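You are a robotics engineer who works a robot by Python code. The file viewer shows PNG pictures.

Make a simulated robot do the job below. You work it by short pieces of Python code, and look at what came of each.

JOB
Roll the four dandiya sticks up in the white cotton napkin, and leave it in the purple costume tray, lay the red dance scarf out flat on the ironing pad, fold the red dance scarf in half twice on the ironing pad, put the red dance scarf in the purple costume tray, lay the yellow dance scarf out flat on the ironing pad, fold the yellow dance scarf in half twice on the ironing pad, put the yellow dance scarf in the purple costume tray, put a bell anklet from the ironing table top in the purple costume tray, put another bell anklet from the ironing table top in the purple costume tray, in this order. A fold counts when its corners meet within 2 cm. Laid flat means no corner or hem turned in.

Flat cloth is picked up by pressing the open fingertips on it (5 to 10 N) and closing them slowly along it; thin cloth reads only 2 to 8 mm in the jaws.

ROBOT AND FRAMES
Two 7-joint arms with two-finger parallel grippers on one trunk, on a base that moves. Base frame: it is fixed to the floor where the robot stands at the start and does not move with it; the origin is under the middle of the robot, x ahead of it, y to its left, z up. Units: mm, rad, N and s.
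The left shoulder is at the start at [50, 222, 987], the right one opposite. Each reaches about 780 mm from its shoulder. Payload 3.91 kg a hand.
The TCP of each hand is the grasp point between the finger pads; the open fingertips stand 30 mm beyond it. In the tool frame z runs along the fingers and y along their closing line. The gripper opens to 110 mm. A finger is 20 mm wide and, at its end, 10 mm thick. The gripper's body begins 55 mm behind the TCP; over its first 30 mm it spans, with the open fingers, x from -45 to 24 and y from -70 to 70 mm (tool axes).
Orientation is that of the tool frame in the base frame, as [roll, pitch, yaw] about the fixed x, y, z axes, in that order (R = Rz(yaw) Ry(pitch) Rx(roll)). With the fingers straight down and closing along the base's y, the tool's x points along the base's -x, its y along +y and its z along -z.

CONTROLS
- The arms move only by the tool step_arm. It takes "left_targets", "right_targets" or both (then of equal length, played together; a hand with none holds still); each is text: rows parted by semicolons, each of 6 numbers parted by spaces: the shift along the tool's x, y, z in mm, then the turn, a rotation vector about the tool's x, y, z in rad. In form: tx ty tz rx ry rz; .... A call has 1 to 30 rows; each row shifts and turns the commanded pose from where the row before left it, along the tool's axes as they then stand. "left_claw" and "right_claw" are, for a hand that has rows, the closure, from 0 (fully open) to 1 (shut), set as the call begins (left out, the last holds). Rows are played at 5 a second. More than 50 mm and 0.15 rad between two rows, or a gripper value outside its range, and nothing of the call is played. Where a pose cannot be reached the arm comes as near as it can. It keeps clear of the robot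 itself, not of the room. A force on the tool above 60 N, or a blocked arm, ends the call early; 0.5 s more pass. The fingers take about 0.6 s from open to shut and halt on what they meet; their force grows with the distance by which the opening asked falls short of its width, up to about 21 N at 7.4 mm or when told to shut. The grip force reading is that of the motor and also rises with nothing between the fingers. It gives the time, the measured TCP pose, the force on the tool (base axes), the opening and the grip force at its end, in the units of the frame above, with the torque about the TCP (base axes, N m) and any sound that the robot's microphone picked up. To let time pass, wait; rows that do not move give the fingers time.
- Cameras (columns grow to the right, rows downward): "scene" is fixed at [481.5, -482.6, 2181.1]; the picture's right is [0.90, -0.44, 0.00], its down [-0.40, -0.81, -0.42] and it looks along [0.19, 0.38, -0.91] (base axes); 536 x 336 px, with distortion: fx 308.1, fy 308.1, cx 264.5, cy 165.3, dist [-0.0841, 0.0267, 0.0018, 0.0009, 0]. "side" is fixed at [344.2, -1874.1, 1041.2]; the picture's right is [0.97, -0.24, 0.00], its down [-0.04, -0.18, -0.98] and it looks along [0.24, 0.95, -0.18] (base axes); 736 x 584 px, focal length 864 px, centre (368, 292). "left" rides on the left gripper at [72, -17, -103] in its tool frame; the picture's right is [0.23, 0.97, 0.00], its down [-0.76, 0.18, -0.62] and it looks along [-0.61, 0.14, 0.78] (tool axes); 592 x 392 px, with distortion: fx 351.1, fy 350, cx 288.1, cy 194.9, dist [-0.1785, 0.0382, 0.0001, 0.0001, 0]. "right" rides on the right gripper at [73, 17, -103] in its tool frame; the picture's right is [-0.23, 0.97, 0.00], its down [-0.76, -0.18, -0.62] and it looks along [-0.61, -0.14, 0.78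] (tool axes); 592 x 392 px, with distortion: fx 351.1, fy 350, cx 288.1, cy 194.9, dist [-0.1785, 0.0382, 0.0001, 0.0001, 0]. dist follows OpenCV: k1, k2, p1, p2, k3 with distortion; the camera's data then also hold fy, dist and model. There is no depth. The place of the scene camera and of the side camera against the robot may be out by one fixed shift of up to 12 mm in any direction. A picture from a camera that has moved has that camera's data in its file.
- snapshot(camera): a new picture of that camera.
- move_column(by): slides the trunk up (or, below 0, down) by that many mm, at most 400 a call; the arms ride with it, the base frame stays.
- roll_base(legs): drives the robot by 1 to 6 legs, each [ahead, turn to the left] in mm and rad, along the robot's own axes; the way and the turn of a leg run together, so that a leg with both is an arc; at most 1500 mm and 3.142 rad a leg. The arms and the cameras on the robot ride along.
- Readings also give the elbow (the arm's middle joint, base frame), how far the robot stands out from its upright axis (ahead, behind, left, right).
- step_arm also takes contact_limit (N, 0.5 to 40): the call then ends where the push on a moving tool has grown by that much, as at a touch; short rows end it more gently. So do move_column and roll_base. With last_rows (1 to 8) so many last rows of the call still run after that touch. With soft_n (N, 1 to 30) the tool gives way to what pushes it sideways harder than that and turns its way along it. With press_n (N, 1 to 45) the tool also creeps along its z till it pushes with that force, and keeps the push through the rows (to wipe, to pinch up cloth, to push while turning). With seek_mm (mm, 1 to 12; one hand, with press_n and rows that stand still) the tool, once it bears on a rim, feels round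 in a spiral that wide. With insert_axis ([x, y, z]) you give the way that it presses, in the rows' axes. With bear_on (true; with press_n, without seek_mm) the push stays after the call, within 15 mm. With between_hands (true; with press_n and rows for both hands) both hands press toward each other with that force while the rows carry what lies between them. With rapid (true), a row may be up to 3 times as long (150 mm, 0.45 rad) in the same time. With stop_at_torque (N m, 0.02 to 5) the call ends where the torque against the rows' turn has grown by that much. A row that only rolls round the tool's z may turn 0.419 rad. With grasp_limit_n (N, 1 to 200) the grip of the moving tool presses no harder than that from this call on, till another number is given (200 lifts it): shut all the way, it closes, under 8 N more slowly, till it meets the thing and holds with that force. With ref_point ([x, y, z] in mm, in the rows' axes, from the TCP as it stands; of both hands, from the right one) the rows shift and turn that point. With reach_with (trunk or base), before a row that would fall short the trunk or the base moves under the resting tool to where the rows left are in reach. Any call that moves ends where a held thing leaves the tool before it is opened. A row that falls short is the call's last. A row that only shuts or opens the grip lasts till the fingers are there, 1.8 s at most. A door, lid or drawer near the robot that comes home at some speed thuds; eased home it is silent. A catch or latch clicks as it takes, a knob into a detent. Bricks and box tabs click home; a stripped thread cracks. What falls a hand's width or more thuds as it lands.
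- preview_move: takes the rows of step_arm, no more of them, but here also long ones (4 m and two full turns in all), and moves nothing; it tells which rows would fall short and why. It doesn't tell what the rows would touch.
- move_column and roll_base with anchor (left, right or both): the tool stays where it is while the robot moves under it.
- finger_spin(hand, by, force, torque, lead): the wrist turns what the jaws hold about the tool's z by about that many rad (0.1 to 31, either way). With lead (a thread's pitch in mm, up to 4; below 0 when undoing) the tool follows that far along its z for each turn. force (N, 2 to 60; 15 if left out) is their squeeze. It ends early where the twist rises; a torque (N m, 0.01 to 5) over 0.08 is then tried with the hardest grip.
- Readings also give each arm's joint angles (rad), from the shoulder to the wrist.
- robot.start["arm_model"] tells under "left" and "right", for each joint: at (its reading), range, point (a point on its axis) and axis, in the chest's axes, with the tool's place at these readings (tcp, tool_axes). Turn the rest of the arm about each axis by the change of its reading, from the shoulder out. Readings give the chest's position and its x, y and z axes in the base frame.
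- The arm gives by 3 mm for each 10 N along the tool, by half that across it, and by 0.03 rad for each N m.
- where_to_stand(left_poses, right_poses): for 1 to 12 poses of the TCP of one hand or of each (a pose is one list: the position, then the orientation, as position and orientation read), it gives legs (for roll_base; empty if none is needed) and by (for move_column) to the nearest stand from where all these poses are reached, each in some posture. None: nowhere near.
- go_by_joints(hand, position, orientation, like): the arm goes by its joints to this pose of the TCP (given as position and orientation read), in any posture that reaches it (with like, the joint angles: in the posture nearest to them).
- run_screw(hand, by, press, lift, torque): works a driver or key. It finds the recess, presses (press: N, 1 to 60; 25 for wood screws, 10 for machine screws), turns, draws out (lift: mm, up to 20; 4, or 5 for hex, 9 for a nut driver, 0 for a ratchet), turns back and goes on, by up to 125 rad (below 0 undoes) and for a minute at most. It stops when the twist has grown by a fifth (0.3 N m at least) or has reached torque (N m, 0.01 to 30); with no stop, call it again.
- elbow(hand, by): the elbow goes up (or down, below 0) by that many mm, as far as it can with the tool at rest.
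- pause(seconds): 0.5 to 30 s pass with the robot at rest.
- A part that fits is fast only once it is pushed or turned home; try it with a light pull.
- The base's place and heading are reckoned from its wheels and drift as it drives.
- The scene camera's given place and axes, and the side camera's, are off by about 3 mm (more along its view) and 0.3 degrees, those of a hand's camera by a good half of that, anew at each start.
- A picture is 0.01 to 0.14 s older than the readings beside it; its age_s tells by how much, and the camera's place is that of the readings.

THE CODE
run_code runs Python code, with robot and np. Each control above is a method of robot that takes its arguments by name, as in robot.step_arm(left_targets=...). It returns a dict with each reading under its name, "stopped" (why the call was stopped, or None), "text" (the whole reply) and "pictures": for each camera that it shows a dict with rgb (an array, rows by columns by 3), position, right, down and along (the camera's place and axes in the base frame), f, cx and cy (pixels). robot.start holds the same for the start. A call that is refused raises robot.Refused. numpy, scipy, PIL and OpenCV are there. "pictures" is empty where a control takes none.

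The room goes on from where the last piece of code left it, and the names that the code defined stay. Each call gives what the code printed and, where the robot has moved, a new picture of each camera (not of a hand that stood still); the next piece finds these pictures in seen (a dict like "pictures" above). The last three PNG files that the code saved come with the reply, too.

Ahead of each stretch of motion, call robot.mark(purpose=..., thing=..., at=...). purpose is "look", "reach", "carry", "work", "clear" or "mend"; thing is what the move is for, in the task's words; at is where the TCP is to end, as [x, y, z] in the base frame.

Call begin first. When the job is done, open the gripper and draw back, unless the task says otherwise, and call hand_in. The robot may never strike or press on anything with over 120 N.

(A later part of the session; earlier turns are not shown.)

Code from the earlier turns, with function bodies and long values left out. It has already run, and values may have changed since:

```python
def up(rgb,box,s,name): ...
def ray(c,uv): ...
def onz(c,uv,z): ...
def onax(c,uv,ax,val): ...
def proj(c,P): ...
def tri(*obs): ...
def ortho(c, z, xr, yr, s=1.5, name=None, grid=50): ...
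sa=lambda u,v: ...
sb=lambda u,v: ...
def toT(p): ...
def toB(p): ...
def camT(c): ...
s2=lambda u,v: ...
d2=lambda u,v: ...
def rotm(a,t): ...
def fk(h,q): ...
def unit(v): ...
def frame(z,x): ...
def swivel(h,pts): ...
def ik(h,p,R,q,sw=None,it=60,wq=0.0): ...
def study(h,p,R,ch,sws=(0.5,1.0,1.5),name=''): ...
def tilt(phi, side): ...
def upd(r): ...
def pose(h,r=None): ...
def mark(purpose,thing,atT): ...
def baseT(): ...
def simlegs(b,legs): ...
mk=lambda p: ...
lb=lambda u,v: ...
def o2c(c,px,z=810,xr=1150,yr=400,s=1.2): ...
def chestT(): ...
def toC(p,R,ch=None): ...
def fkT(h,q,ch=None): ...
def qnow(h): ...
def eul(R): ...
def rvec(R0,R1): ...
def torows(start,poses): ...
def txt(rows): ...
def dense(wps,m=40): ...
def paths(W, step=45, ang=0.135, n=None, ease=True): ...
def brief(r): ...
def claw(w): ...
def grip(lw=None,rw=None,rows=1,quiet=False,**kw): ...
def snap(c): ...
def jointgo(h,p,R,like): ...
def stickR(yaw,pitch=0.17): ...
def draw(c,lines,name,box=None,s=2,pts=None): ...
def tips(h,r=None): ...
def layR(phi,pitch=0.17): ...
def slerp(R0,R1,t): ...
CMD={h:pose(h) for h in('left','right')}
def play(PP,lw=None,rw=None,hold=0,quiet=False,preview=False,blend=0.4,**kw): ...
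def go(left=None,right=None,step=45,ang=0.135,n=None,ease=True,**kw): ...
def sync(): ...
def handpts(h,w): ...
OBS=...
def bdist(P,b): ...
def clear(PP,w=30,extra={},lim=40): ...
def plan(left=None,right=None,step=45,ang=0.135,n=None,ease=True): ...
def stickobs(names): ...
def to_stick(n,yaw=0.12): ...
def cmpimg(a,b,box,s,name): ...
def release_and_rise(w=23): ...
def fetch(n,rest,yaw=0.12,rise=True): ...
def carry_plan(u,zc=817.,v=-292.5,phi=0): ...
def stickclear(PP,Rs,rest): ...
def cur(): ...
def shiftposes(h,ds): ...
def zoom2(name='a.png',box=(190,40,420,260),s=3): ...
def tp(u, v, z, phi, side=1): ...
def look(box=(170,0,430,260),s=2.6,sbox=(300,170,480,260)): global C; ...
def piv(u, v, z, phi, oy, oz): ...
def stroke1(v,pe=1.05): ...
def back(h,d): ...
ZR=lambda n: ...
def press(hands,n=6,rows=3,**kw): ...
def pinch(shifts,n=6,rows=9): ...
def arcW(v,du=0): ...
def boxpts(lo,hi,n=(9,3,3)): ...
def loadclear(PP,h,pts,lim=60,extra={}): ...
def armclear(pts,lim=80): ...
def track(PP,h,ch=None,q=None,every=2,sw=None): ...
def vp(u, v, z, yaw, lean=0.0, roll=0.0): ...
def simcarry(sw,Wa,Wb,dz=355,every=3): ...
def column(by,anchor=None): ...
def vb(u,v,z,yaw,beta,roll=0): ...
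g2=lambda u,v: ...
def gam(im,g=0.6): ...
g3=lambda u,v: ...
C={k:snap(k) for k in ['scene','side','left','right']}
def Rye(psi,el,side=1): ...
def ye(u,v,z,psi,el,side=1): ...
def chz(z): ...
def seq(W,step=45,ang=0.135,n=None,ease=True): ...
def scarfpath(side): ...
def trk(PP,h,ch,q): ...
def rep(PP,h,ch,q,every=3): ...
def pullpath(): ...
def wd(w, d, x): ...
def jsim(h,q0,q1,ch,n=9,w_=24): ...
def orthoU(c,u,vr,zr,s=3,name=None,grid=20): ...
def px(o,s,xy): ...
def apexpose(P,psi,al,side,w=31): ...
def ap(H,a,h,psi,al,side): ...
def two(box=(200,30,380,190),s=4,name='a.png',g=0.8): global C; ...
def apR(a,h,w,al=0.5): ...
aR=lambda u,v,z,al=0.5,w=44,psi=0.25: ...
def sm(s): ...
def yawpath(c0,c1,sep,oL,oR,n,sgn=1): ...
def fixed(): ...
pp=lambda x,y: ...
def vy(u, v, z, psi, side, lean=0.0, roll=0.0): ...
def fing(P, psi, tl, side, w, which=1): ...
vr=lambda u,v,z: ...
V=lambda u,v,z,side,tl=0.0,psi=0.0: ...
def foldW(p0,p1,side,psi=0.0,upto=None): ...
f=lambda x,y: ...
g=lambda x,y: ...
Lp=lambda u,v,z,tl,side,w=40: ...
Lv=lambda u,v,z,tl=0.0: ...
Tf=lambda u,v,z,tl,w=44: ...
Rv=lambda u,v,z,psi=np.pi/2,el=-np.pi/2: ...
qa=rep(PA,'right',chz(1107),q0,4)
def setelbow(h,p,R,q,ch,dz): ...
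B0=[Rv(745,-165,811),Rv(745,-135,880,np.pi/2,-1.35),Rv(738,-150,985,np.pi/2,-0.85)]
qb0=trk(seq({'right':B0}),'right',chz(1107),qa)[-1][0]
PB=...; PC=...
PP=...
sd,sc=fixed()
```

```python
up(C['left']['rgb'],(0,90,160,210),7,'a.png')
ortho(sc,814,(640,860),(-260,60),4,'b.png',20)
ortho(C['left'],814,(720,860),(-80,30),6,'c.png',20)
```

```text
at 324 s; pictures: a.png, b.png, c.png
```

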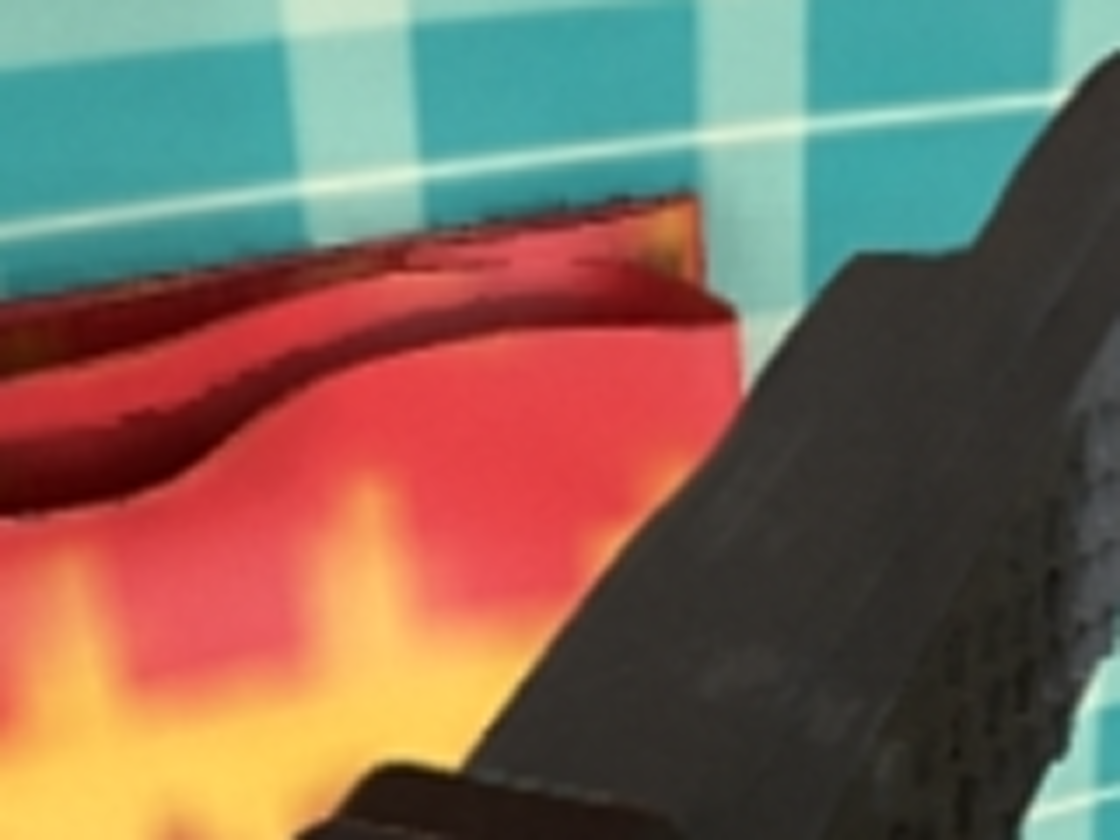

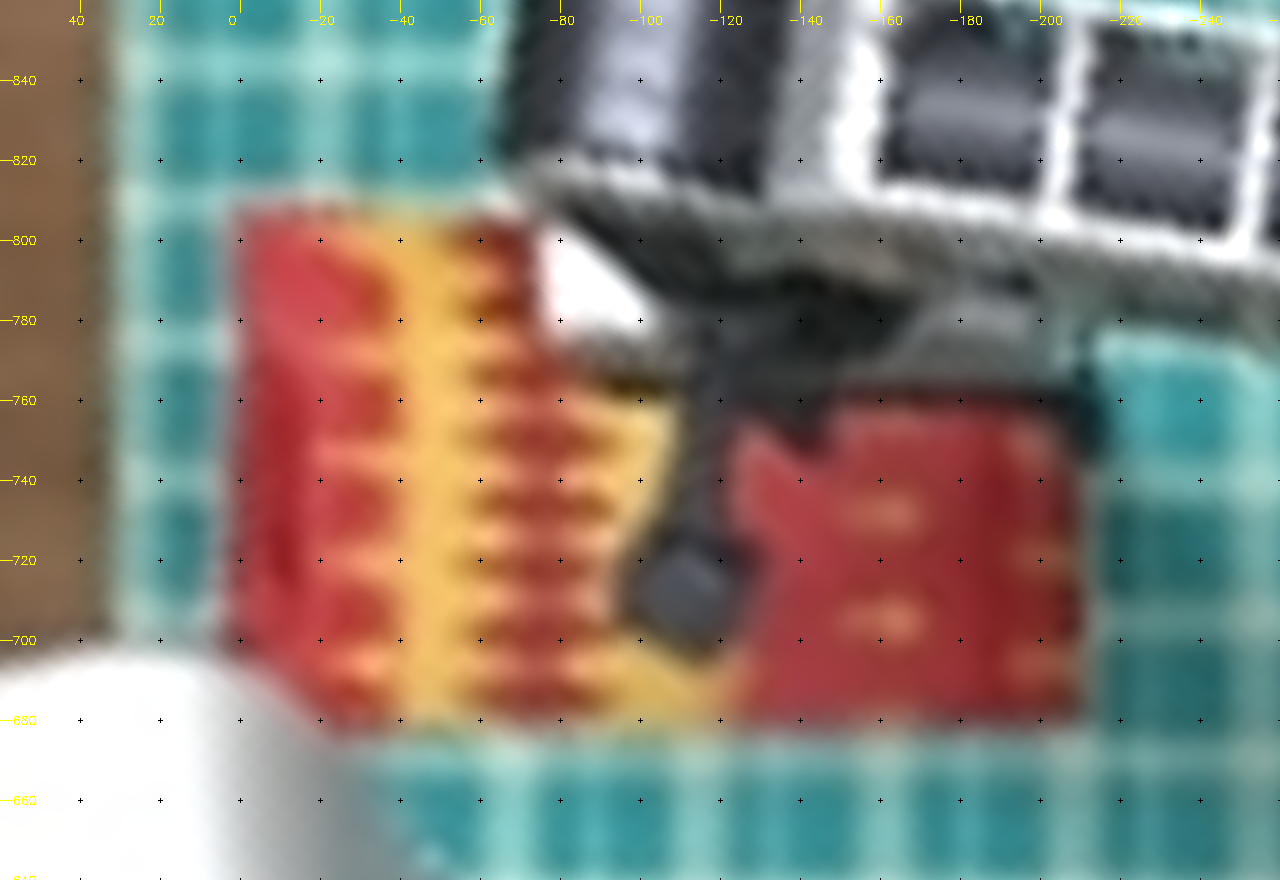

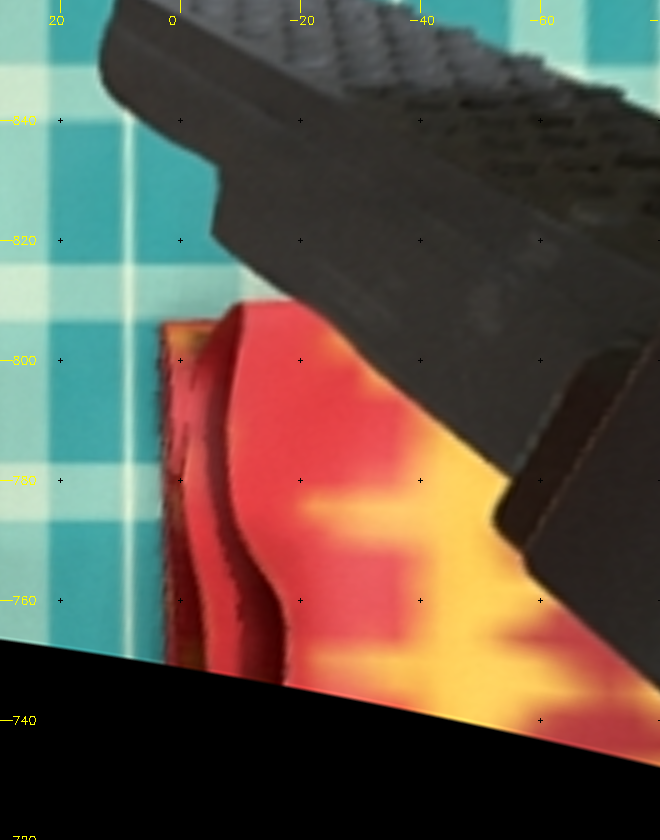

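```python
mark('reach','red dance scarf',(746,-184,841))
r=go(right=[Rv(746,-185,826,np.pi/2,-np.pi/2+0.06),Rv(746,-185,812.5,np.pi/2,-np.pi/2+0.06)],step=20,hold=1,quiet=True)
print([t.round(1).tolist() for t in tips('right')])
r=pinch({'right':(0,23,0)},rows=11)
two((120,20,470,260),2.4)
sd,sc=fixed();up(sd['rgb'],(275,200,385,245),13,'b.png')
```

```text
[[755.3, -212.8, 809.5], [755.2, -157.9, 813.0], [735.3, -212.8, 809.6], [735.2, -157.9, 813.0]]
tips z [[808.8, 812.1, 808.8, 812.1]]
slow [27.2]
t=329.7 stop=None
 l p[830.   45.1 951. ] z[0.66, 0.04, -0.75] x[-0.05, 1.0, 0.0] F[-0.2 -1.7 -0.1] w91.6 g0.1 q[1.81, 1.28, -1.88, 2.14, 0.95, -1.08, -0.46] el[ 505.   243.6 1122. ]
 r p[ 745.5 -161.4  840.1] z[0.0, 0.07, -1.0] x[-1.0, 0.0, -0.0] F[-1.8  2.   6.9] w7.6 g6.9 q[1.35, -0.04, -1.55, 1.39, 1.35, -1.49, 1.4] el[ 676.9 -454.  1038. ]
 chest z 1104 right joints allow a turn about the tool's z of: [1.92, -4.363]
at 330 s; pictures: scene, right, side, a.png, b.png
```

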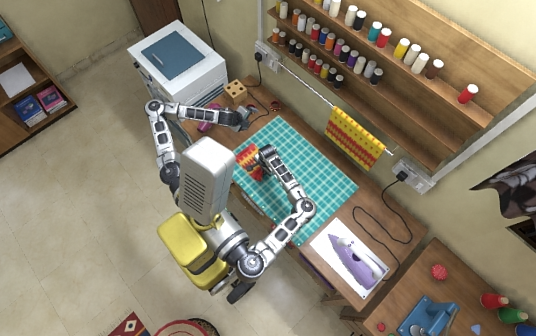

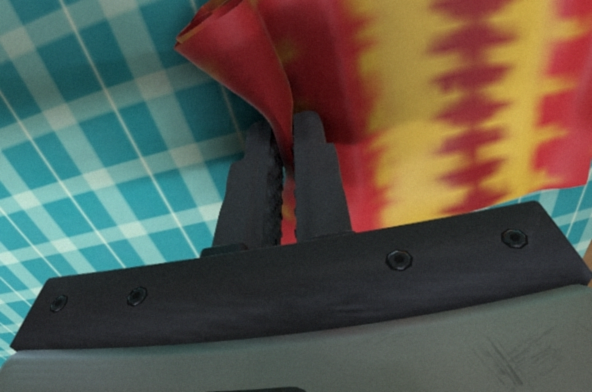

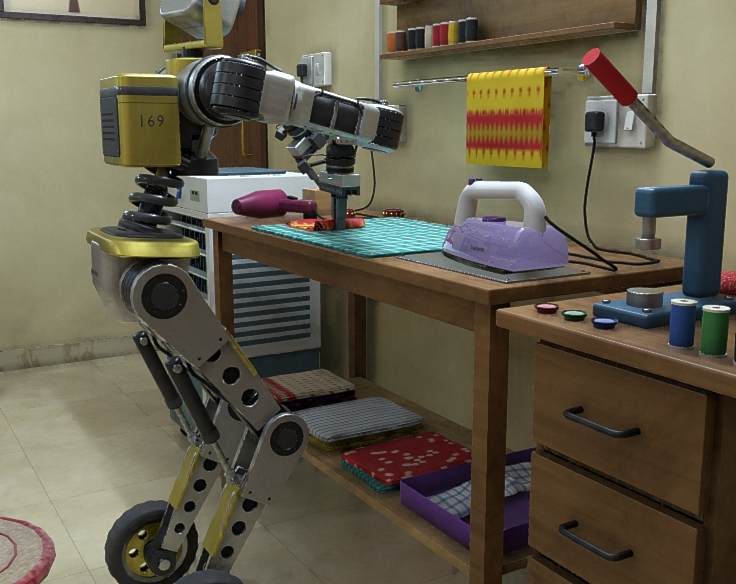

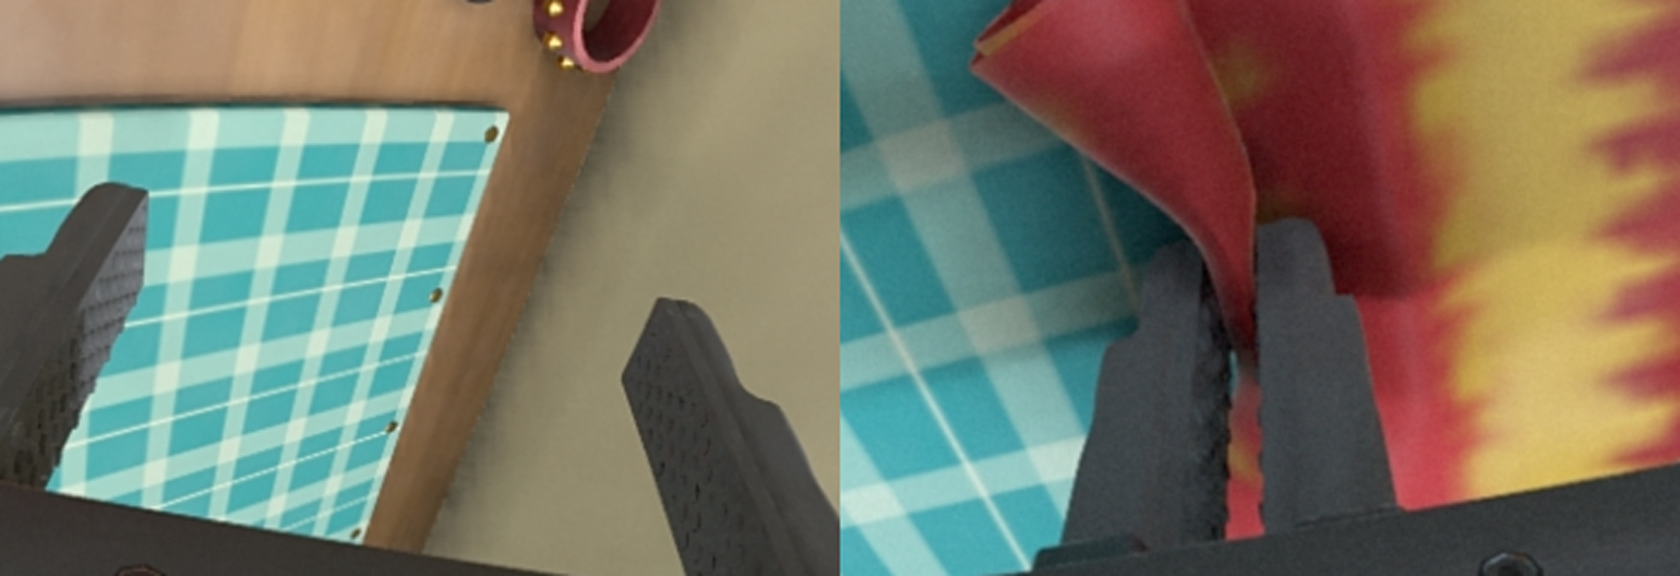

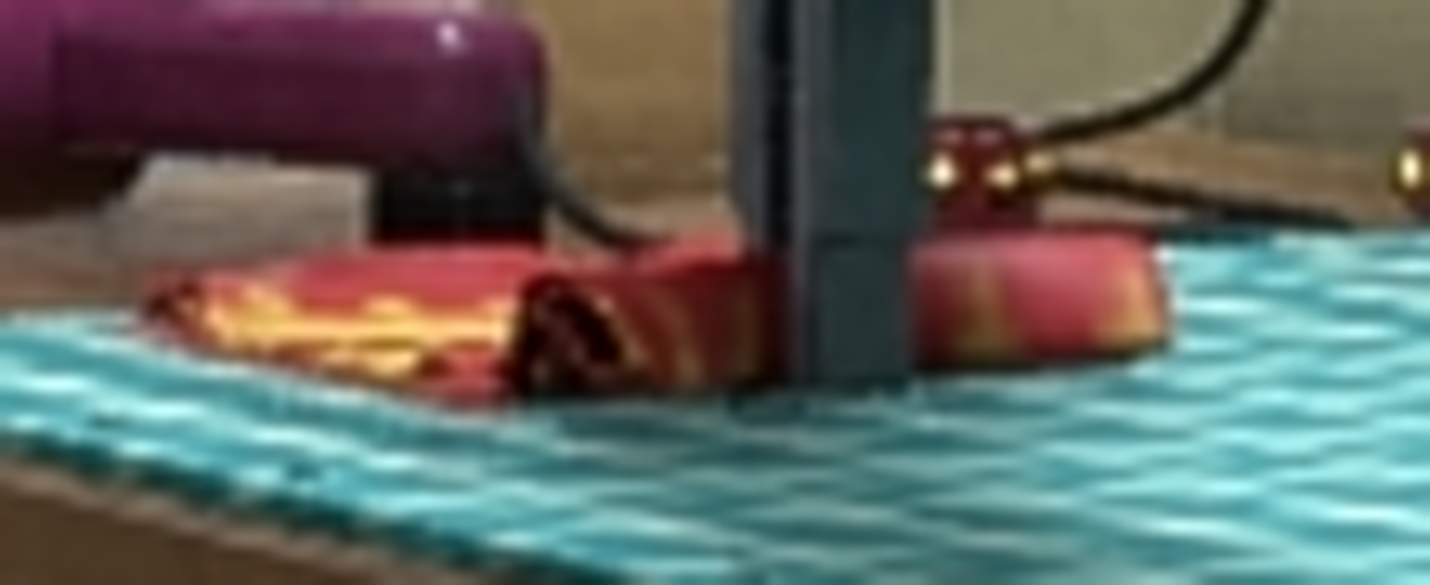

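```python
mark('carry','red dance scarf',(675,-375,1020))
PP=plan(right=[Rv(745,-145,850,np.pi/2,-1.45),Rv(742,-140,920,np.pi/2,-1.2),Rv(732,-185,990,np.pi/2,-0.95),Rv(700,-290,1000,1.42,-0.75),Rv(674,-360,1000,1.33,-0.7)],step=36)
rep(PP,'right',chz(1105),qnow('right'),3)
r=play(PP)
two((60,0,520,300),1.8)
sd,sc=fixed();up(sd['rgb'],(240,80,460,260),5,'b.png')
```

```text
r 0 [ 745. -152.  832.] [1.37, -0.04, -1.51, 1.4, 1.38, -1.5, 1.4] e0 el [ 678. -454. 1047.] wr [ 745. -173. 1051.] {}
r 3 [ 740. -149.  934.] [1.4, 0.16, -1.28, 1.65, 1.48, -1.42, 1.43] e0 el [ 679. -512. 1061.] wr [ 740. -239. 1135.] {}
r 6 [ 722. -219.  993.] [1.31, 0.51, -1.07, 1.98, 1.59, -1.32, 1.44] e0 el [ 646. -613. 1046.] wr [ 714. -358. 1163.] {'ironh': 35}
r 9 [ 691. -315. 1000.] [1.1, 0.96, -0.87, 2.29, 1.71, -1.15, 1.39] e0 el [ 549. -717. 1034.] wr [ 661. -476. 1147.] {}
r 11 [ 674. -360. 1000.] [0.98, 1.21, -0.76, 2.38, 1.84, -1.04, 1.28] e0 el [ 485. -754. 1052.] wr [ 634. -523. 1142.] {}
t=332.6 stop=None
 l p[830.2  45.1 950.9] z[0.66, 0.04, -0.75] x[-0.05, 1.0, 0.0] F[-0.1 -0.9 -0.5] w91.6 g0.1 q[1.82, 1.28, -1.88, 2.14, 0.96, -1.08, -0.46] el[ 505.   243.6 1122. ]
 r p[ 669.  -383.8 1017.9] z[0.18, 0.74, -0.65] x[-0.97, 0.23, -0.0] F[-1.9  0.3  0.8] w6.8 g5.6 q[1.0, 1.22, -0.77, 2.38, 1.86, -1.05, 1.27] el[ 485.8 -754.1 1051. ]
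 chest z 1103 right joints allow a turn about the tool's z of: [1.745, -4.363]
at 334 s; pictures: scene, right, side, a.png, b.png
```

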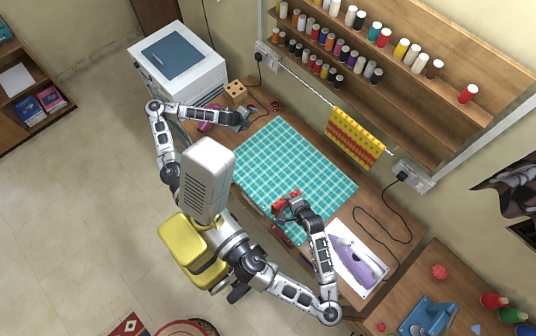

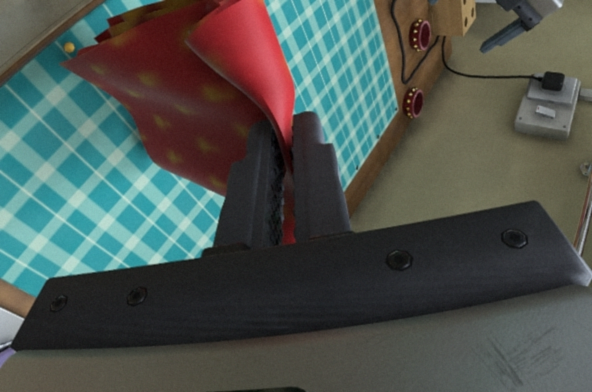

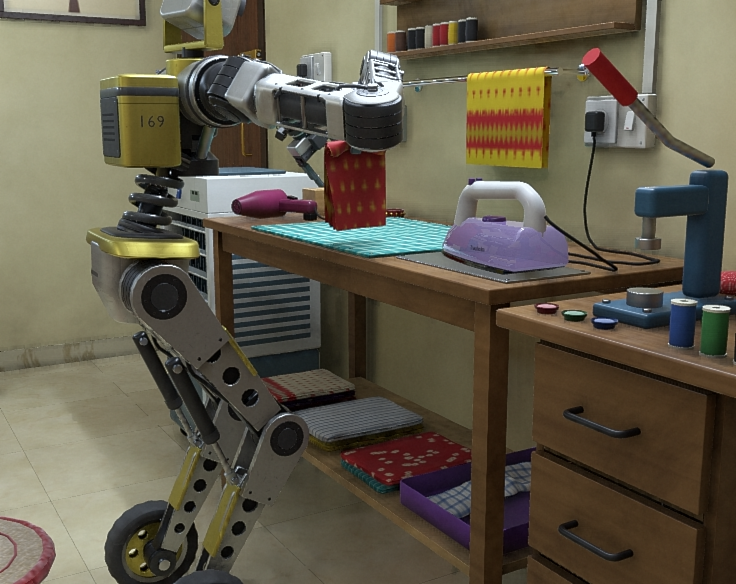

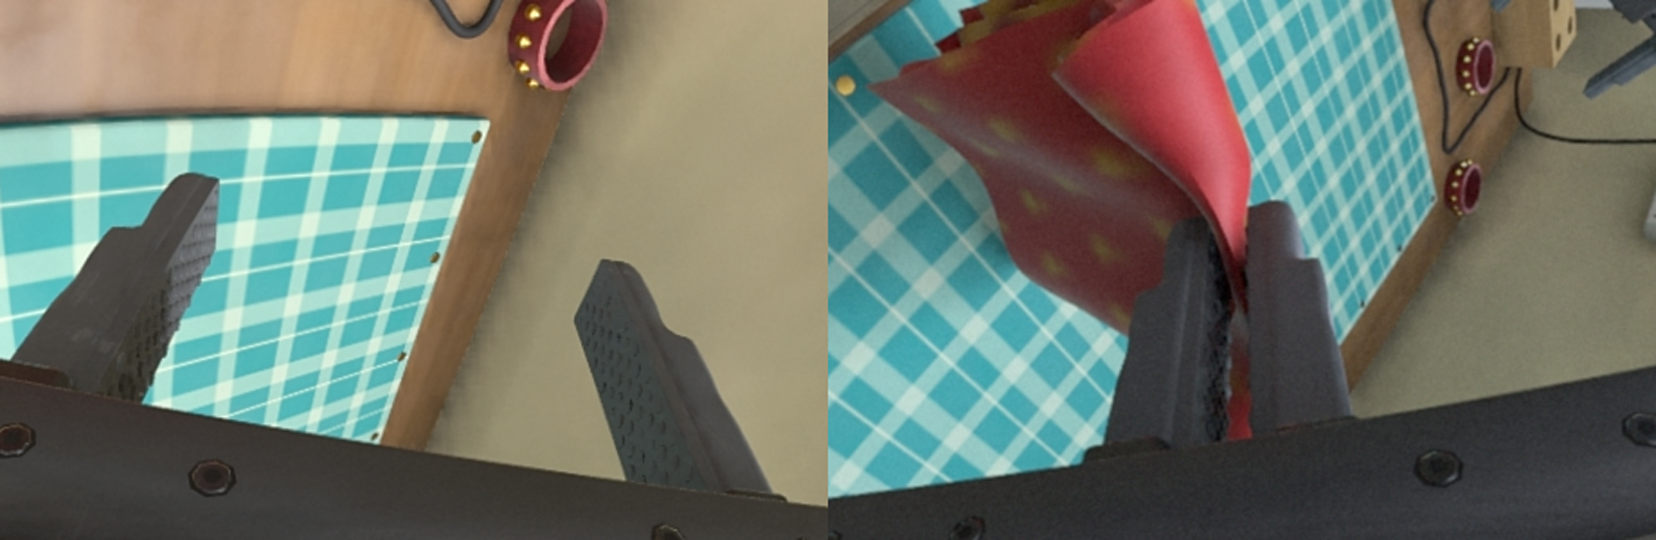

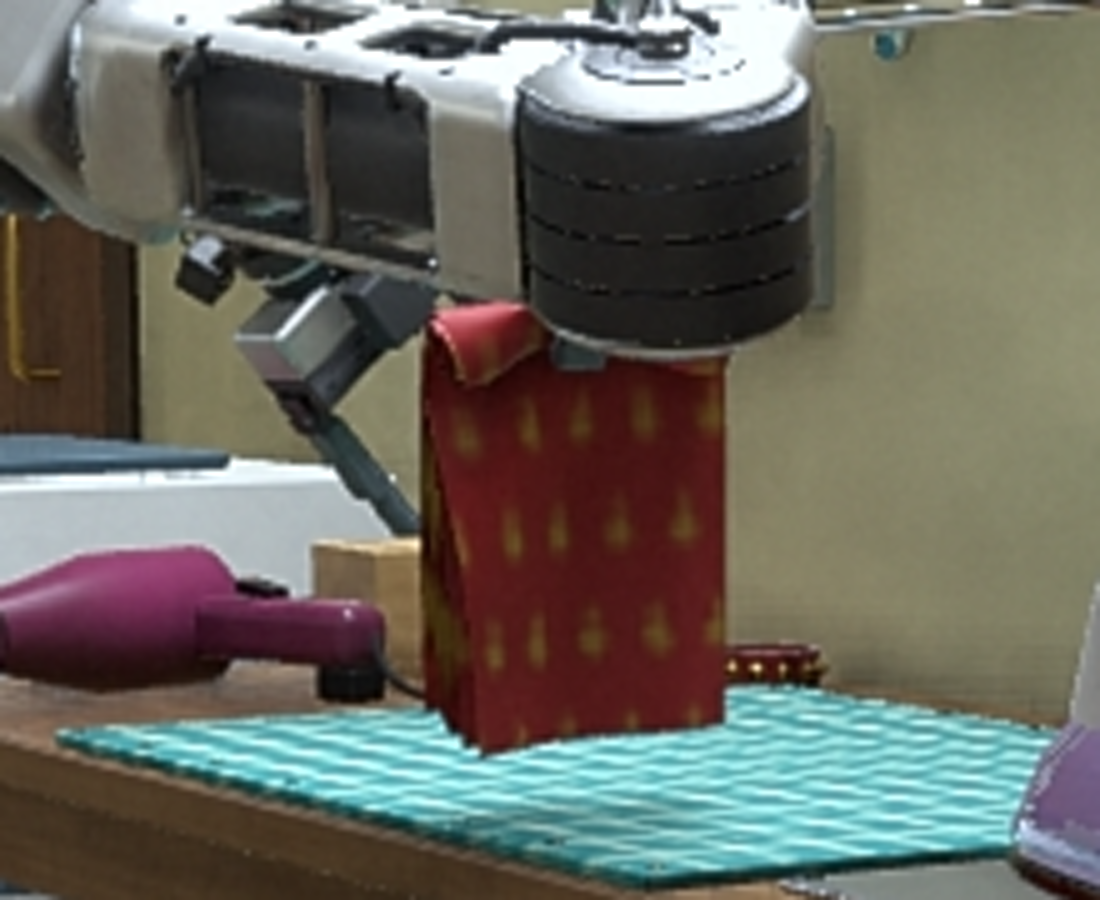

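```python
print(onax(sd,px((240,80),5,(480,752)),1,-390),onax(sd,px((240,80),5,(722,722)),1,-375))
B=[CMD['right'],Rv(622,-485,996,1.08,-0.68),Rv(562,-608,945,0.68,-0.72),Rv(552,-692,840,0.28,-0.8),Rv(558,-712,745,0.06,-0.85)]
for dz in(-70,-90,-110):
    q1=setelbow('right',*B[0],qnow('right'),chz(1103),dz);print('---',dz,np.round(q1,2).tolist(),fkT('right',q1,chz(1103))[2][3])
    PB=seq({'right':B});qb=rep(PB,'right',chz(1103),q1,2)
    Cc=[Rv(558,-712,745-217,0.06,-0.85),Rv(680,-718,524,0.0,-0.78),Rv(800,-722,490,0,-0.68),Rv(945,-722,474,0,-0.65),Rv(845,-722,400,0,-0.95),Rv(755,-722,312,0,-1.45)]
    PC=seq({'right':Cc});qc=rep(PC,'right',chz(886),qb,4)
clear(PB,5);clear(PC,5)
for i,(p,R) in enumerate(PB['right']):
    t=p+30*R[:,2];P=np.array([t+R[:,0]*a+np.array([R[0,2],R[1,2],0])/np.hypot(R[0,2],R[1,2])*b+[0,0,-c] for a in(-65,0,65) for b in(-35,25) for c in(0,80,168)])
    print(i,{n:round(bdist(P,b).min()) for n,b in OBS.items() if bdist(P,b).min()<45},end=' ')
```

```text
[ 616.2 -390.   839.2] [ 738.2 -375.   843.1]
--- -70 [0.67, 0.98, -0.36, 2.38, 1.73, -1.32, 1.35] [ 502.4 -724.1  980.8]
r 0 [ 664. -386.  999.] [0.51, 1.12, -0.2, 2.43, 1.8, -1.25, 1.31] e0 el [ 462. -746.  997.] wr [ 615. -547. 1140.] {}
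r 2 [ 631. -463.  997.] [-0.25, 1.04, 0.69, 2.5, 1.92, -1.4, 1.19] e0 el [ 361. -740.  963.] wr [ 557. -617. 1136.] {}
r 4 [ 597. -537.  974.] [-0.44, 0.7, 1.09, 2.51, 1.9, -1.69, 1.1] e0 el [ 298. -680.  902.] wr [ 493. -670. 1115.] {}
r 6 [ 562. -610.  943.] [-0.54, 0.46, 1.34, 2.44, 1.82, -1.82, 0.94] e0 el [ 255. -624.  879.] wr [ 433. -712. 1088.] {}
r 8 [ 556. -662.  877.] [-0.57, 0.27, 1.29, 2.36, 1.53, -1.75, 0.79] e0 el [ 238. -571.  862.] wr [ 412. -727. 1031.] {}
r 10 [ 554. -700.  804.] [-0.55, 0.11, 1.19, 2.25, 1.25, -1.59, 0.7] e0 el [ 239. -525.  849.] wr [ 407. -729.  965.] {}
r 12 [ 558. -712.  745.] [-0.51, 0.01, 1.1, 2.16, 1.06, -1.45, 0.66] e0 el [ 249. -494.  839.] wr [ 413. -721.  910.] {}
r 0 [ 587. -713.  527.] [-0.45, 0.03, 1.04, 2.14, 0.99, -1.42, 0.71] e0 el [ 267. -501.  614.] wr [ 440. -720.  690.] {}
r 4 [ 764. -721.  500.] [-0.04, 0.12, 0.74, 1.77, 0.7, -1.18, 0.78] e0 el [ 389. -527.  592.] wr [ 598. -721.  643.] {'legR': 42, 'apron': 29}
r 8 [ 942. -722.  474.] [0.47, 0.22, 0.56, 1.02, 0.59, -0.84, 0.68] e0 el [ 531. -558.  637.] wr [ 766. -722.  608.] {'apron': 39}
r 12 [ 813. -722.  368.] [0.29, 0.24, 0.52, 1.09, 0.33, -1.11, 0.9] e0 el [ 485. -561.  617.] wr [ 719. -722.  567.] {'legR': 49}
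r 15 [ 755. -722.  312.] [0.36, 0.29, 0.44, 0.85, 0.17, -1.2, 0.98] e0 el [ 500. -574.  628.] wr [ 728. -722.  530.] {}
--- -90 [0.63, 0.9, -0.29, 2.38, 1.69, -1.4, 1.36] [ 507.8 -711.   961.8]
r 0 [ 664. -386.  999.] [0.48, 1.02, -0.13, 2.43, 1.75, -1.35, 1.33] e0 el [ 471. -732.  971.] wr [ 615. -547. 1140.] {}
r 2 [ 631. -463.  997.] [-0.19, 1.0, 0.66, 2.5, 1.9, -1.45, 1.2] e0 el [ 368. -734.  952.] wr [ 557. -617. 1136.] {}
r 4 [ 597. -537.  974.] [-0.4, 0.68, 1.08, 2.51, 1.89, -1.72, 1.11] e0 el [ 305. -677.  896.] wr [ 493. -670. 1115.] {}
r 6 [ 562. -610.  943.] [-0.5, 0.45, 1.33, 2.44, 1.81, -1.85, 0.95] e0 el [ 262. -622.  873.] wr [ 433. -712. 1088.] {}
r 8 [ 556. -662.  877.] [-0.53, 0.26, 1.3, 2.36, 1.52, -1.78, 0.79] e0 el [ 245. -569.  857.] wr [ 412. -727. 1031.] {}
r 10 [ 554. -700.  804.] [-0.52, 0.1, 1.21, 2.25, 1.23, -1.62, 0.69] e0 el [ 246. -522.  844.] wr [ 407. -729.  965.] {}
r 12 [ 558. -712.  745.] [-0.48, -0.01, 1.12, 2.16, 1.04, -1.47, 0.64] e0 el [ 256. -490.  835.] wr [ 413. -721.  910.] {}
r 0 [ 587. -713.  527.] [-0.42, 0.01, 1.06, 2.14, 0.98, -1.45, 0.69] e0 el [ 274. -497.  610.] wr [ 440. -720.  690.] {}
r 4 [ 764. -721.  500.] [-0.02, 0.1, 0.77, 1.77, 0.69, -1.2, 0.76] e0 el [ 395. -522.  591.] wr [ 598. -721.  643.] {'legR': 42, 'apron': 29}
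r 8 [ 942. -722.  474.] [0.48, 0.21, 0.58, 1.02, 0.58, -0.84, 0.66] e0 el [ 533. -554.  638.] wr [ 766. -722.  608.] {'apron': 39}
r 12 [ 813. -722.  368.] [0.3, 0.23, 0.55, 1.09, 0.31, -1.11, 0.88] e0 el [ 487. -557.  617.] wr [ 719. -722.  567.] {'legR': 49}
r 15 [ 755. -722.  312.] [0.36, 0.28, 0.47, 0.85, 0.14, -1.2, 0.97] e0 el [ 502. -571.  627.] wr [ 728. -722.  530.] {}
--- -110 [0.59, 0.81, -0.21, 2.38, 1.65, -1.51, 1.37] [ 514.5 -692.7  940.3]
r 0 [ 664. -386.  999.] [0.46, 0.89, -0.06, 2.43, 1.71, -1.48, 1.35] e0 el [ 482. -711.  944.] wr [ 615. -547. 1140.] {}
r 2 [ 631. -463.  997.] [-0.08, 0.92, 0.61, 2.5, 1.87, -1.55, 1.24] e0 el [ 383. -721.  930.] wr [ 557. -617. 1136.] {}
r 4 [ 597. -537.  974.] [-0.32, 0.65, 1.06, 2.51, 1.87, -1.79, 1.13] e0 el [ 320. -670.  884.] wr [ 493. -670. 1115.] {}
r 6 [ 562. -610.  943.] [-0.43, 0.43, 1.33, 2.44, 1.8, -1.92, 0.96] e0 el [ 278. -618.  863.] wr [ 433. -712. 1088.] {}
r 8 [ 556. -662.  877.] [-0.47, 0.24, 1.31, 2.36, 1.49, -1.85, 0.79] e0 el [ 261. -564.  846.] wr [ 412. -727. 1031.] {}
r 10 [ 554. -700.  804.] [-0.46, 0.08, 1.23, 2.25, 1.2, -1.68, 0.67] e0 el [ 261. -516.  835.] wr [ 407. -729.  965.] {}
r 12 [ 558. -712.  745.] [-0.43, -0.03, 1.16, 2.16, 1.02, -1.53, 0.61] e0 el [ 271. -483.  828.] wr [ 413. -721.  910.] {}
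r 0 [ 587. -713.  527.] [-0.36, -0.01, 1.1, 2.14, 0.95, -1.5, 0.65] e0 el [ 289. -489.  604.] wr [ 440. -720.  690.] {}
r 4 [ 764. -721.  500.] [0.02, 0.06, 0.81, 1.77, 0.66, -1.23, 0.72] e0 el [ 405. -512.  590.] wr [ 598. -721.  643.] {'legR': 42, 'apron': 29}
r 8 [ 942. -722.  474.] [0.5, 0.19, 0.64, 1.02, 0.54, -0.86, 0.63] e0 el [ 538. -548.  639.] wr [ 766. -722.  608.] {'apron': 37}
r 12 [ 813. -722.  368.] [0.32, 0.2, 0.6, 1.09, 0.27, -1.12, 0.84] e0 el [ 492. -550.  617.] wr [ 719. -722.  567.] {'legR': 49}
r 15 [ 755. -722.  312.] [0.38, 0.26, 0.53, 0.85, 0.09, -1.2, 0.94] e0 el [ 506. -566.  627.] wr [ 728. -722.  530.] {}
right 13 rows, near: {'table': (40, 11)}
right 16 rows, near: {'apron': (32, 5), 'tray': (-22, 14), 'shelf': (12, 15)}
0 {'table': 23} 1 {'table': 22} 2 {'table': 21, 'iron': 42} 3 {'table': 13, 'iron': 0} 4 {'table': -2, 'iron': 8, 'apron': 36} 5 {'table': -17, 'iron': 7, 'apron': 21} 6 {'table': -7, 'iron': 28, 'apron': 13} 7 {'table': 22, 'iron': 36, 'apron': 20} 8 {'table': 0, 'iron': 45, 'apron': 30} 9 {'table': 10, 'apron': 38} 10 {'table': 13, 'apron': 42} 11 {'table': 18} 12 {'table': 29}
at 334 s; pictures: none, as the robot has not moved
```

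```python
def pkt(PB,L=160,lim=45,skip=()):
    for i,(p,R) in enumerate(PB['right']):
        t=p+30*R[:,2];d=np.cross(R[:,0],[0,0,1.]);d=unit(d)
        P=np.array([t+R[:,0]*a+d*b*c/L+[0,0,-c] for a in(-65,0,65) for b in(-38,22) for c in(0,L/4,L/2,0.75*L,L)])
        o={n:round(bdist(P,b).min()) for n,b in OBS.items() if bdist(P,b).min()<lim and n not in skip}
        if o:print(i,o,end=' ')
    print()
B=[CMD['right'],Rv(612,-490,1000,1.17,-0.58),Rv(552,-615,992,0.8,-0.58),Rv(532,-705,925,0.38,-0.68),Rv(535,-725,830,0.16,-0.8),Rv(545,-724,745,0.05,-0.85)]
for dz in(-70,):
    q1=setelbow('right',*B[0],qnow('right'),chz(1103),dz);print('---',dz,np.round(q1,2).tolist(),fkT('right',q1,chz(1103))[2][3])
    PB=seq({'right':B},step=38);qb=rep(PB,'right',chz(1103),q1,1)
    Cc=[Rv(545,-724,745-217,0.05,-0.85),Rv(680,-722,524,0.0,-0.78),Rv(800,-722,490,0,-0.68),Rv(945,-722,474,0,-0.65),Rv(845,-722,400,0,-0.95),Rv(755,-722,312,0,-1.45)]
    PC=seq({'right':Cc});qc=rep(PC,'right',chz(886),qb,4)
pkt(PB);clear(PB,5)
```

```text
--- -70 [0.67, 0.98, -0.36, 2.38, 1.73, -1.32, 1.35] [ 502.4 -724.1  980.8]
r 0 [ 664. -382.  999.] [0.52, 1.1, -0.22, 2.42, 1.8, -1.25, 1.28] e0 el [ 466. -743.  993.] wr [ 619. -546. 1138.] {}
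r 1 [ 649. -414. 1000.] [0.06, 1.26, 0.22, 2.46, 1.95, -1.14, 1.14] e0 el [ 404. -763. 1017.] wr [ 596. -580. 1133.] {}
r 2 [ 633. -446. 1000.] [-0.24, 1.09, 0.6, 2.47, 1.98, -1.3, 1.08] e0 el [ 366. -746.  975.] wr [ 572. -614. 1128.] {}
r 3 [ 618. -478. 1000.] [-0.33, 0.92, 0.81, 2.45, 2.02, -1.47, 1.02] e0 el [ 339. -722.  938.] wr [ 549. -647. 1123.] {}
r 4 [ 602. -511.  999.] [-0.4, 0.79, 0.99, 2.44, 2.05, -1.59, 0.99] e0 el [ 315. -700.  917.] wr [ 520. -675. 1119.] {}
r 5 [ 586. -543.  997.] [-0.45, 0.69, 1.16, 2.42, 2.07, -1.69, 0.98] e0 el [ 295. -680.  904.] wr [ 489. -699. 1117.] {}
r 6 [ 571. -576.  994.] [-0.48, 0.62, 1.3, 2.38, 2.08, -1.78, 0.95] e0 el [ 280. -663.  895.] wr [ 458. -722. 1115.] {}
r 7 [ 555. -610.  992.] [-0.51, 0.57, 1.42, 2.33, 2.08, -1.84, 0.92] e0 el [ 268. -651.  891.] wr [ 428. -744. 1113.] {}
r 8 [ 547. -637.  975.] [-0.53, 0.5, 1.47, 2.3, 1.99, -1.86, 0.89] e0 el [ 258. -635.  885.] wr [ 409. -754. 1100.] {}
r 9 [ 541. -664.  955.] [-0.54, 0.44, 1.49, 2.27, 1.89, -1.86, 0.85] e0 el [ 250. -619.  879.] wr [ 393. -760. 1086.] {}
r 10 [ 535. -691.  935.] [-0.55, 0.38, 1.51, 2.25, 1.78, -1.84, 0.82] e0 el [ 244. -604.  874.] wr [ 379. -766. 1071.] {}
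r 11 [ 533. -709.  906.] [-0.55, 0.31, 1.48, 2.24, 1.65, -1.8, 0.78] e0 el [ 240. -585.  867.] wr [ 374. -765. 1049.] {}
r 12 [ 534. -717.  870.] [-0.55, 0.23, 1.41, 2.24, 1.5, -1.74, 0.74] e0 el [ 238. -562.  858.] wr [ 378. -757. 1019.] {}
r 13 [ 535. -724.  833.] [-0.54, 0.16, 1.33, 2.23, 1.35, -1.67, 0.72] e0 el [ 239. -541.  852.] wr [ 383. -750.  990.] {}
r 14 [ 539. -725.  796.] [-0.52, 0.09, 1.26, 2.2, 1.23, -1.6, 0.67] e0 el [ 243. -520.  845.] wr [ 390. -742.  957.] {}
r 15 [ 543. -724.  760.] [-0.5, 0.03, 1.19, 2.15, 1.12, -1.52, 0.63] e0 el [ 249. -501.  839.] wr [ 397. -734.  924.] {}
r 16 [ 545. -724.  745.] [-0.49, 0.0, 1.17, 2.13, 1.08, -1.48, 0.61] e0 el [ 252. -494.  837.] wr [ 400. -731.  910.] {}
r 0 [ 573. -724.  527.] [-0.44, 0.02, 1.11, 2.12, 1.02, -1.46, 0.66] e0 el [ 269. -500.  613.] wr [ 426. -729.  690.] {}
r 4 [ 743. -722.  506.] [-0.06, 0.1, 0.8, 1.83, 0.71, -1.24, 0.77] e0 el [ 381. -521.  591.] wr [ 579. -722.  652.] {'legR': 47, 'apron': 32}
r 8 [ 912. -722.  478.] [0.38, 0.18, 0.61, 1.19, 0.58, -0.92, 0.7] e0 el [ 508. -547.  622.] wr [ 737. -722.  612.] {'apron': 47}
r 12 [ 833. -722.  388.] [0.3, 0.21, 0.57, 1.13, 0.37, -1.06, 0.83] e0 el [ 487. -553.  615.] wr [ 717. -722.  575.] {'legR': 49}
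r 16 [ 755. -722.  312.] [0.36, 0.28, 0.48, 0.85, 0.14, -1.2, 0.96] e0 el [ 502. -571.  627.] wr [ 728. -722.  530.] {}
0 {'table': 31} 1 {'table': 32} 2 {'table': 32} 3 {'table': 32, 'iron': 27} 4 {'table': 31, 'iron': 2} 5 {'table': 29, 'iron': 1} 6 {'table': 26, 'iron': 15} 7 {'table': 24, 'iron': 33} 8 {'table': 7, 'iron': 44} 9 {'table': 10} 10 {'table': 22} 11 {'table': 35} 12 {'table': 43} 
right 17 rows, near: {}
at 334 s; pictures: none, as the robot has not moved
```

```python
sd,sc=fixed()
ortho(sc,830,(560,900),(-900,-480),2.5,'a.png',50)
up(sd['rgb'],(380,150,620,320),5,'b.png')
print(onax(sd,(443,250),1,-580),onax(sd,(445,240),1,-580))
```

```text
[ 742.5 -580.   812.7] [ 746.7 -580.   831.3]
at 336 s; pictures: a.png, b.png
```

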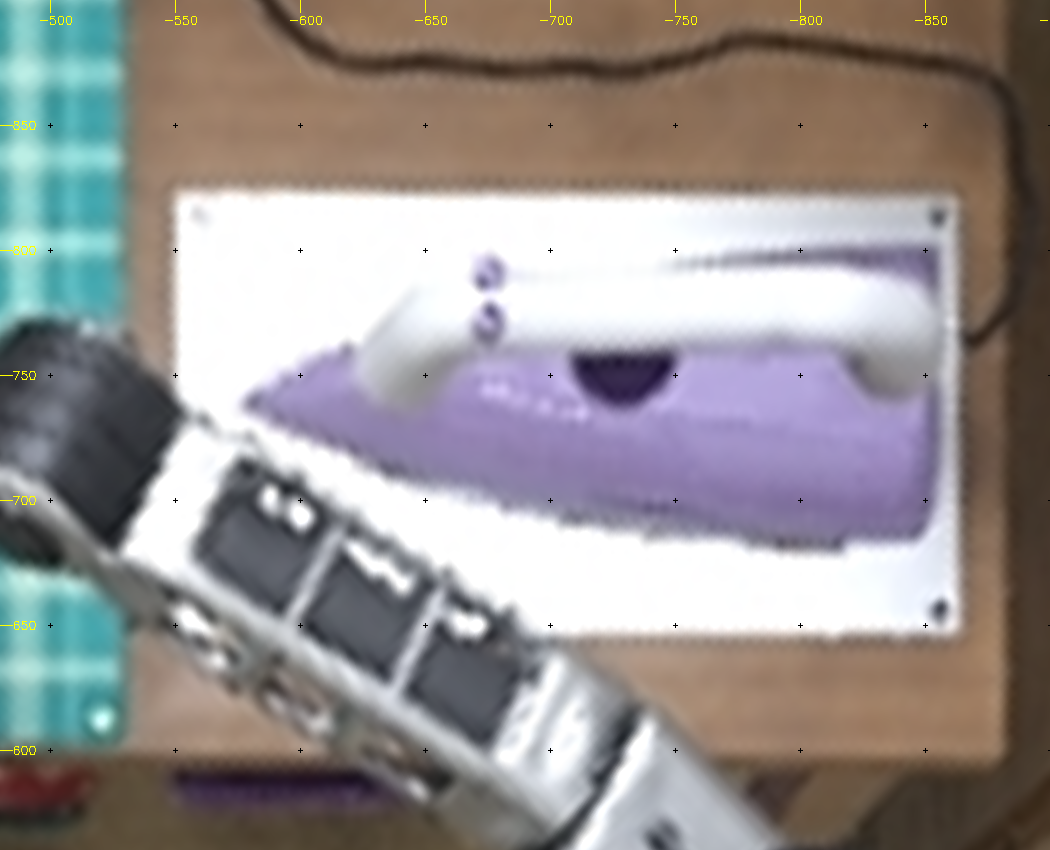

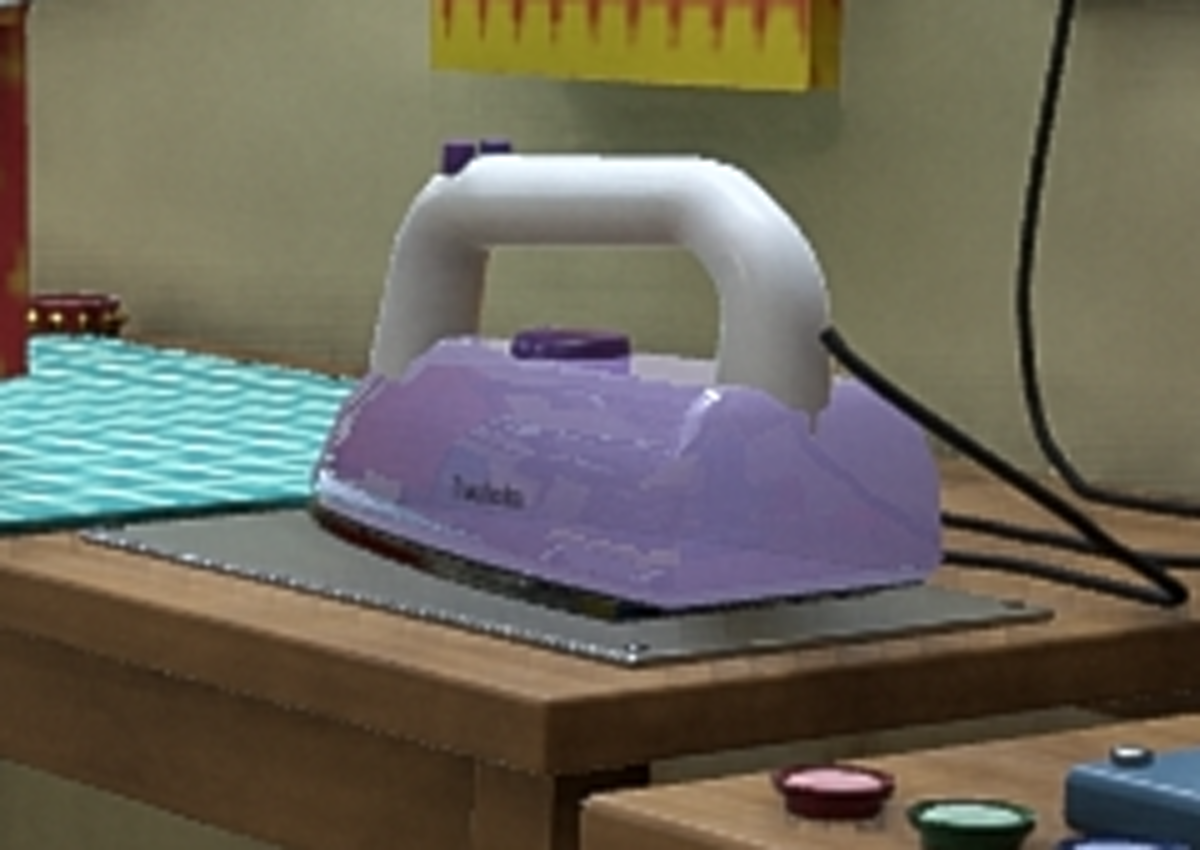

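```python
OBS['iron']=((678,-865,800),(802,-575,900))
mark('carry','red dance scarf',(525,-725,768))
r=upd(robot.elbow(hand='right',by=-72));brief(r);sync()
B=[CMD['right'],Rv(612,-490,1000,1.17,-0.58),Rv(550,-615,994,0.8,-0.58),Rv(528,-705,935,0.38,-0.68),Rv(533,-725,830,0.16,-0.8),Rv(545,-724,745,0.05,-0.85)]
PB=seq({'right':B},step=40);qb=rep(PB,'right',chz(1103),qnow('right'),4);pkt(PB)
r=play(PB,preview=True)
```

```text
t=337.4 stop=None
 l p[830.4  45.  951. ] z[0.66, 0.03, -0.75] x[-0.05, 1.0, 0.0] F[ 0.3 -1.3  0.2] w91.6 g0.0 q[1.81, 1.28, -1.88, 2.14, 0.96, -1.08, -0.46] el[ 505.   243.6 1122. ]
 r p[ 669.5 -383.9 1017.7] z[0.18, 0.74, -0.65] x[-0.97, 0.24, 0.0] F[-2.5  0.7  1.2] w6.8 g5.7 q[0.68, 1.0, -0.38, 2.38, 1.73, -1.3, 1.35] el[ 501.1 -727.3  986. ]
 chest z 1103 
r 0 [ 664. -383.  998.] [0.53, 1.13, -0.23, 2.42, 1.81, -1.22, 1.28] e0 el [ 463. -747. 1000.] wr [ 619. -547. 1138.] {}
r 4 [ 599. -515.  999.] [-0.41, 0.78, 1.02, 2.44, 2.06, -1.61, 0.99] e0 el [ 312. -697.  915.] wr [ 515. -679. 1119.] {}
r 8 [ 544. -642.  976.] [-0.53, 0.5, 1.49, 2.29, 1.99, -1.87, 0.89] e0 el [ 256. -634.  885.] wr [ 403. -755. 1102.] {}
r 12 [ 531. -717.  873.] [-0.55, 0.24, 1.42, 2.24, 1.51, -1.75, 0.75] e0 el [ 238. -563.  859.] wr [ 375. -757. 1023.] {}
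r 16 [ 545. -724.  745.] [-0.49, 0.0, 1.17, 2.13, 1.08, -1.49, 0.61] e0 el [ 254. -493.  836.] wr [ 400. -731.  910.] {}
0 {'table': 30} 1 {'table': 31} 2 {'table': 31} 3 {'table': 32, 'iron': 37} 4 {'table': 31, 'iron': 34} 5 {'table': 29, 'iron': 30} 6 {'table': 28} 7 {'table': 25} 8 {'table': 8} 9 {'table': 15} 10 {'table': 28} 11 {'table': 38} 12 {'table': 45} 
17 rows: every row is in reach
at 338 s; pictures: scene, side
```

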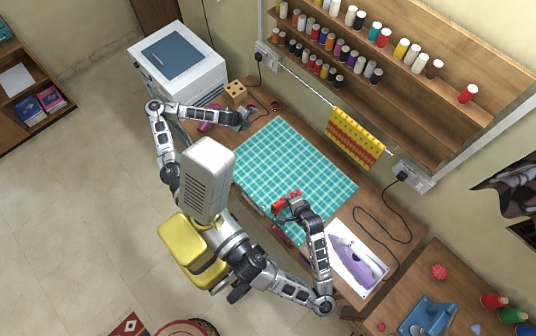

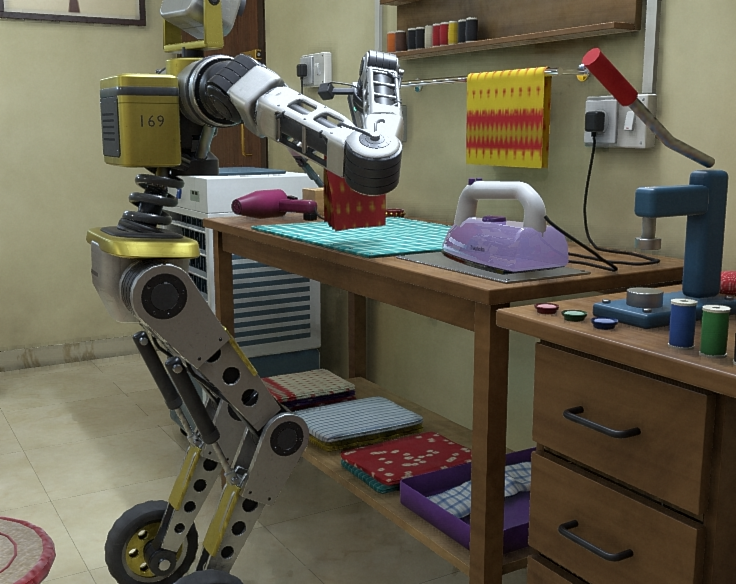

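```python
r=play(PB)
if not r['stopped'] and r['right_width']>3:
    mark('carry','red dance scarf',(525,-725,550))
    r=column(-220,'left')
two((60,0,520,300),1.8)
sd,sc=fixed();up(sd['rgb'],(260,300,600,580),4,'b.png')
```

```text
t=341.8 stop=None
 l p[830.3  44.9 950.8] z[0.66, 0.04, -0.75] x[-0.05, 1.0, 0.0] F[ 1.3 -1.4 -0.5] w91.6 g0.0 q[1.78, 1.28, -1.87, 2.14, 0.93, -1.08, -0.45] el[ 505.   243.6 1125. ]
 r p[ 526.9 -725.4  767.3] z[0.66, 0.03, -0.75] x[-0.06, 1.0, -0.0] F[-1.9  0.2  2.9] w6.6 g5.6 q[-0.67, 0.09, 1.04, 2.11, 1.17, -1.28, 0.68] el[ 211.5 -518.4  871. ]
 chest z 1109 right joints allow a turn about the tool's z of: [2.793, -3.84]
t=345.8 stop=None
 l p[830.3  45.4 951.2] z[0.66, 0.03, -0.75] x[-0.05, 1.0, 0.0] F[ 0.3 -0.6  0.3] w91.6 g0.1 q[2.2, 1.13, -1.62, 1.88, 1.46, -1.49, -0.76] el[520.2 224.5 973. ]
 r p[ 526.6 -724.6  547.7] z[0.66, 0.03, -0.75] x[-0.06, 1.0, -0.0] F[-2.1 -1.   2.3] w6.6 g5.1 q[-0.66, 0.09, 1.05, 2.12, 1.16, -1.29, 0.68] el[ 212.  -516.5  650. ]
 chest z 889
at 346 s; pictures: scene, right, side, a.png, b.png
```

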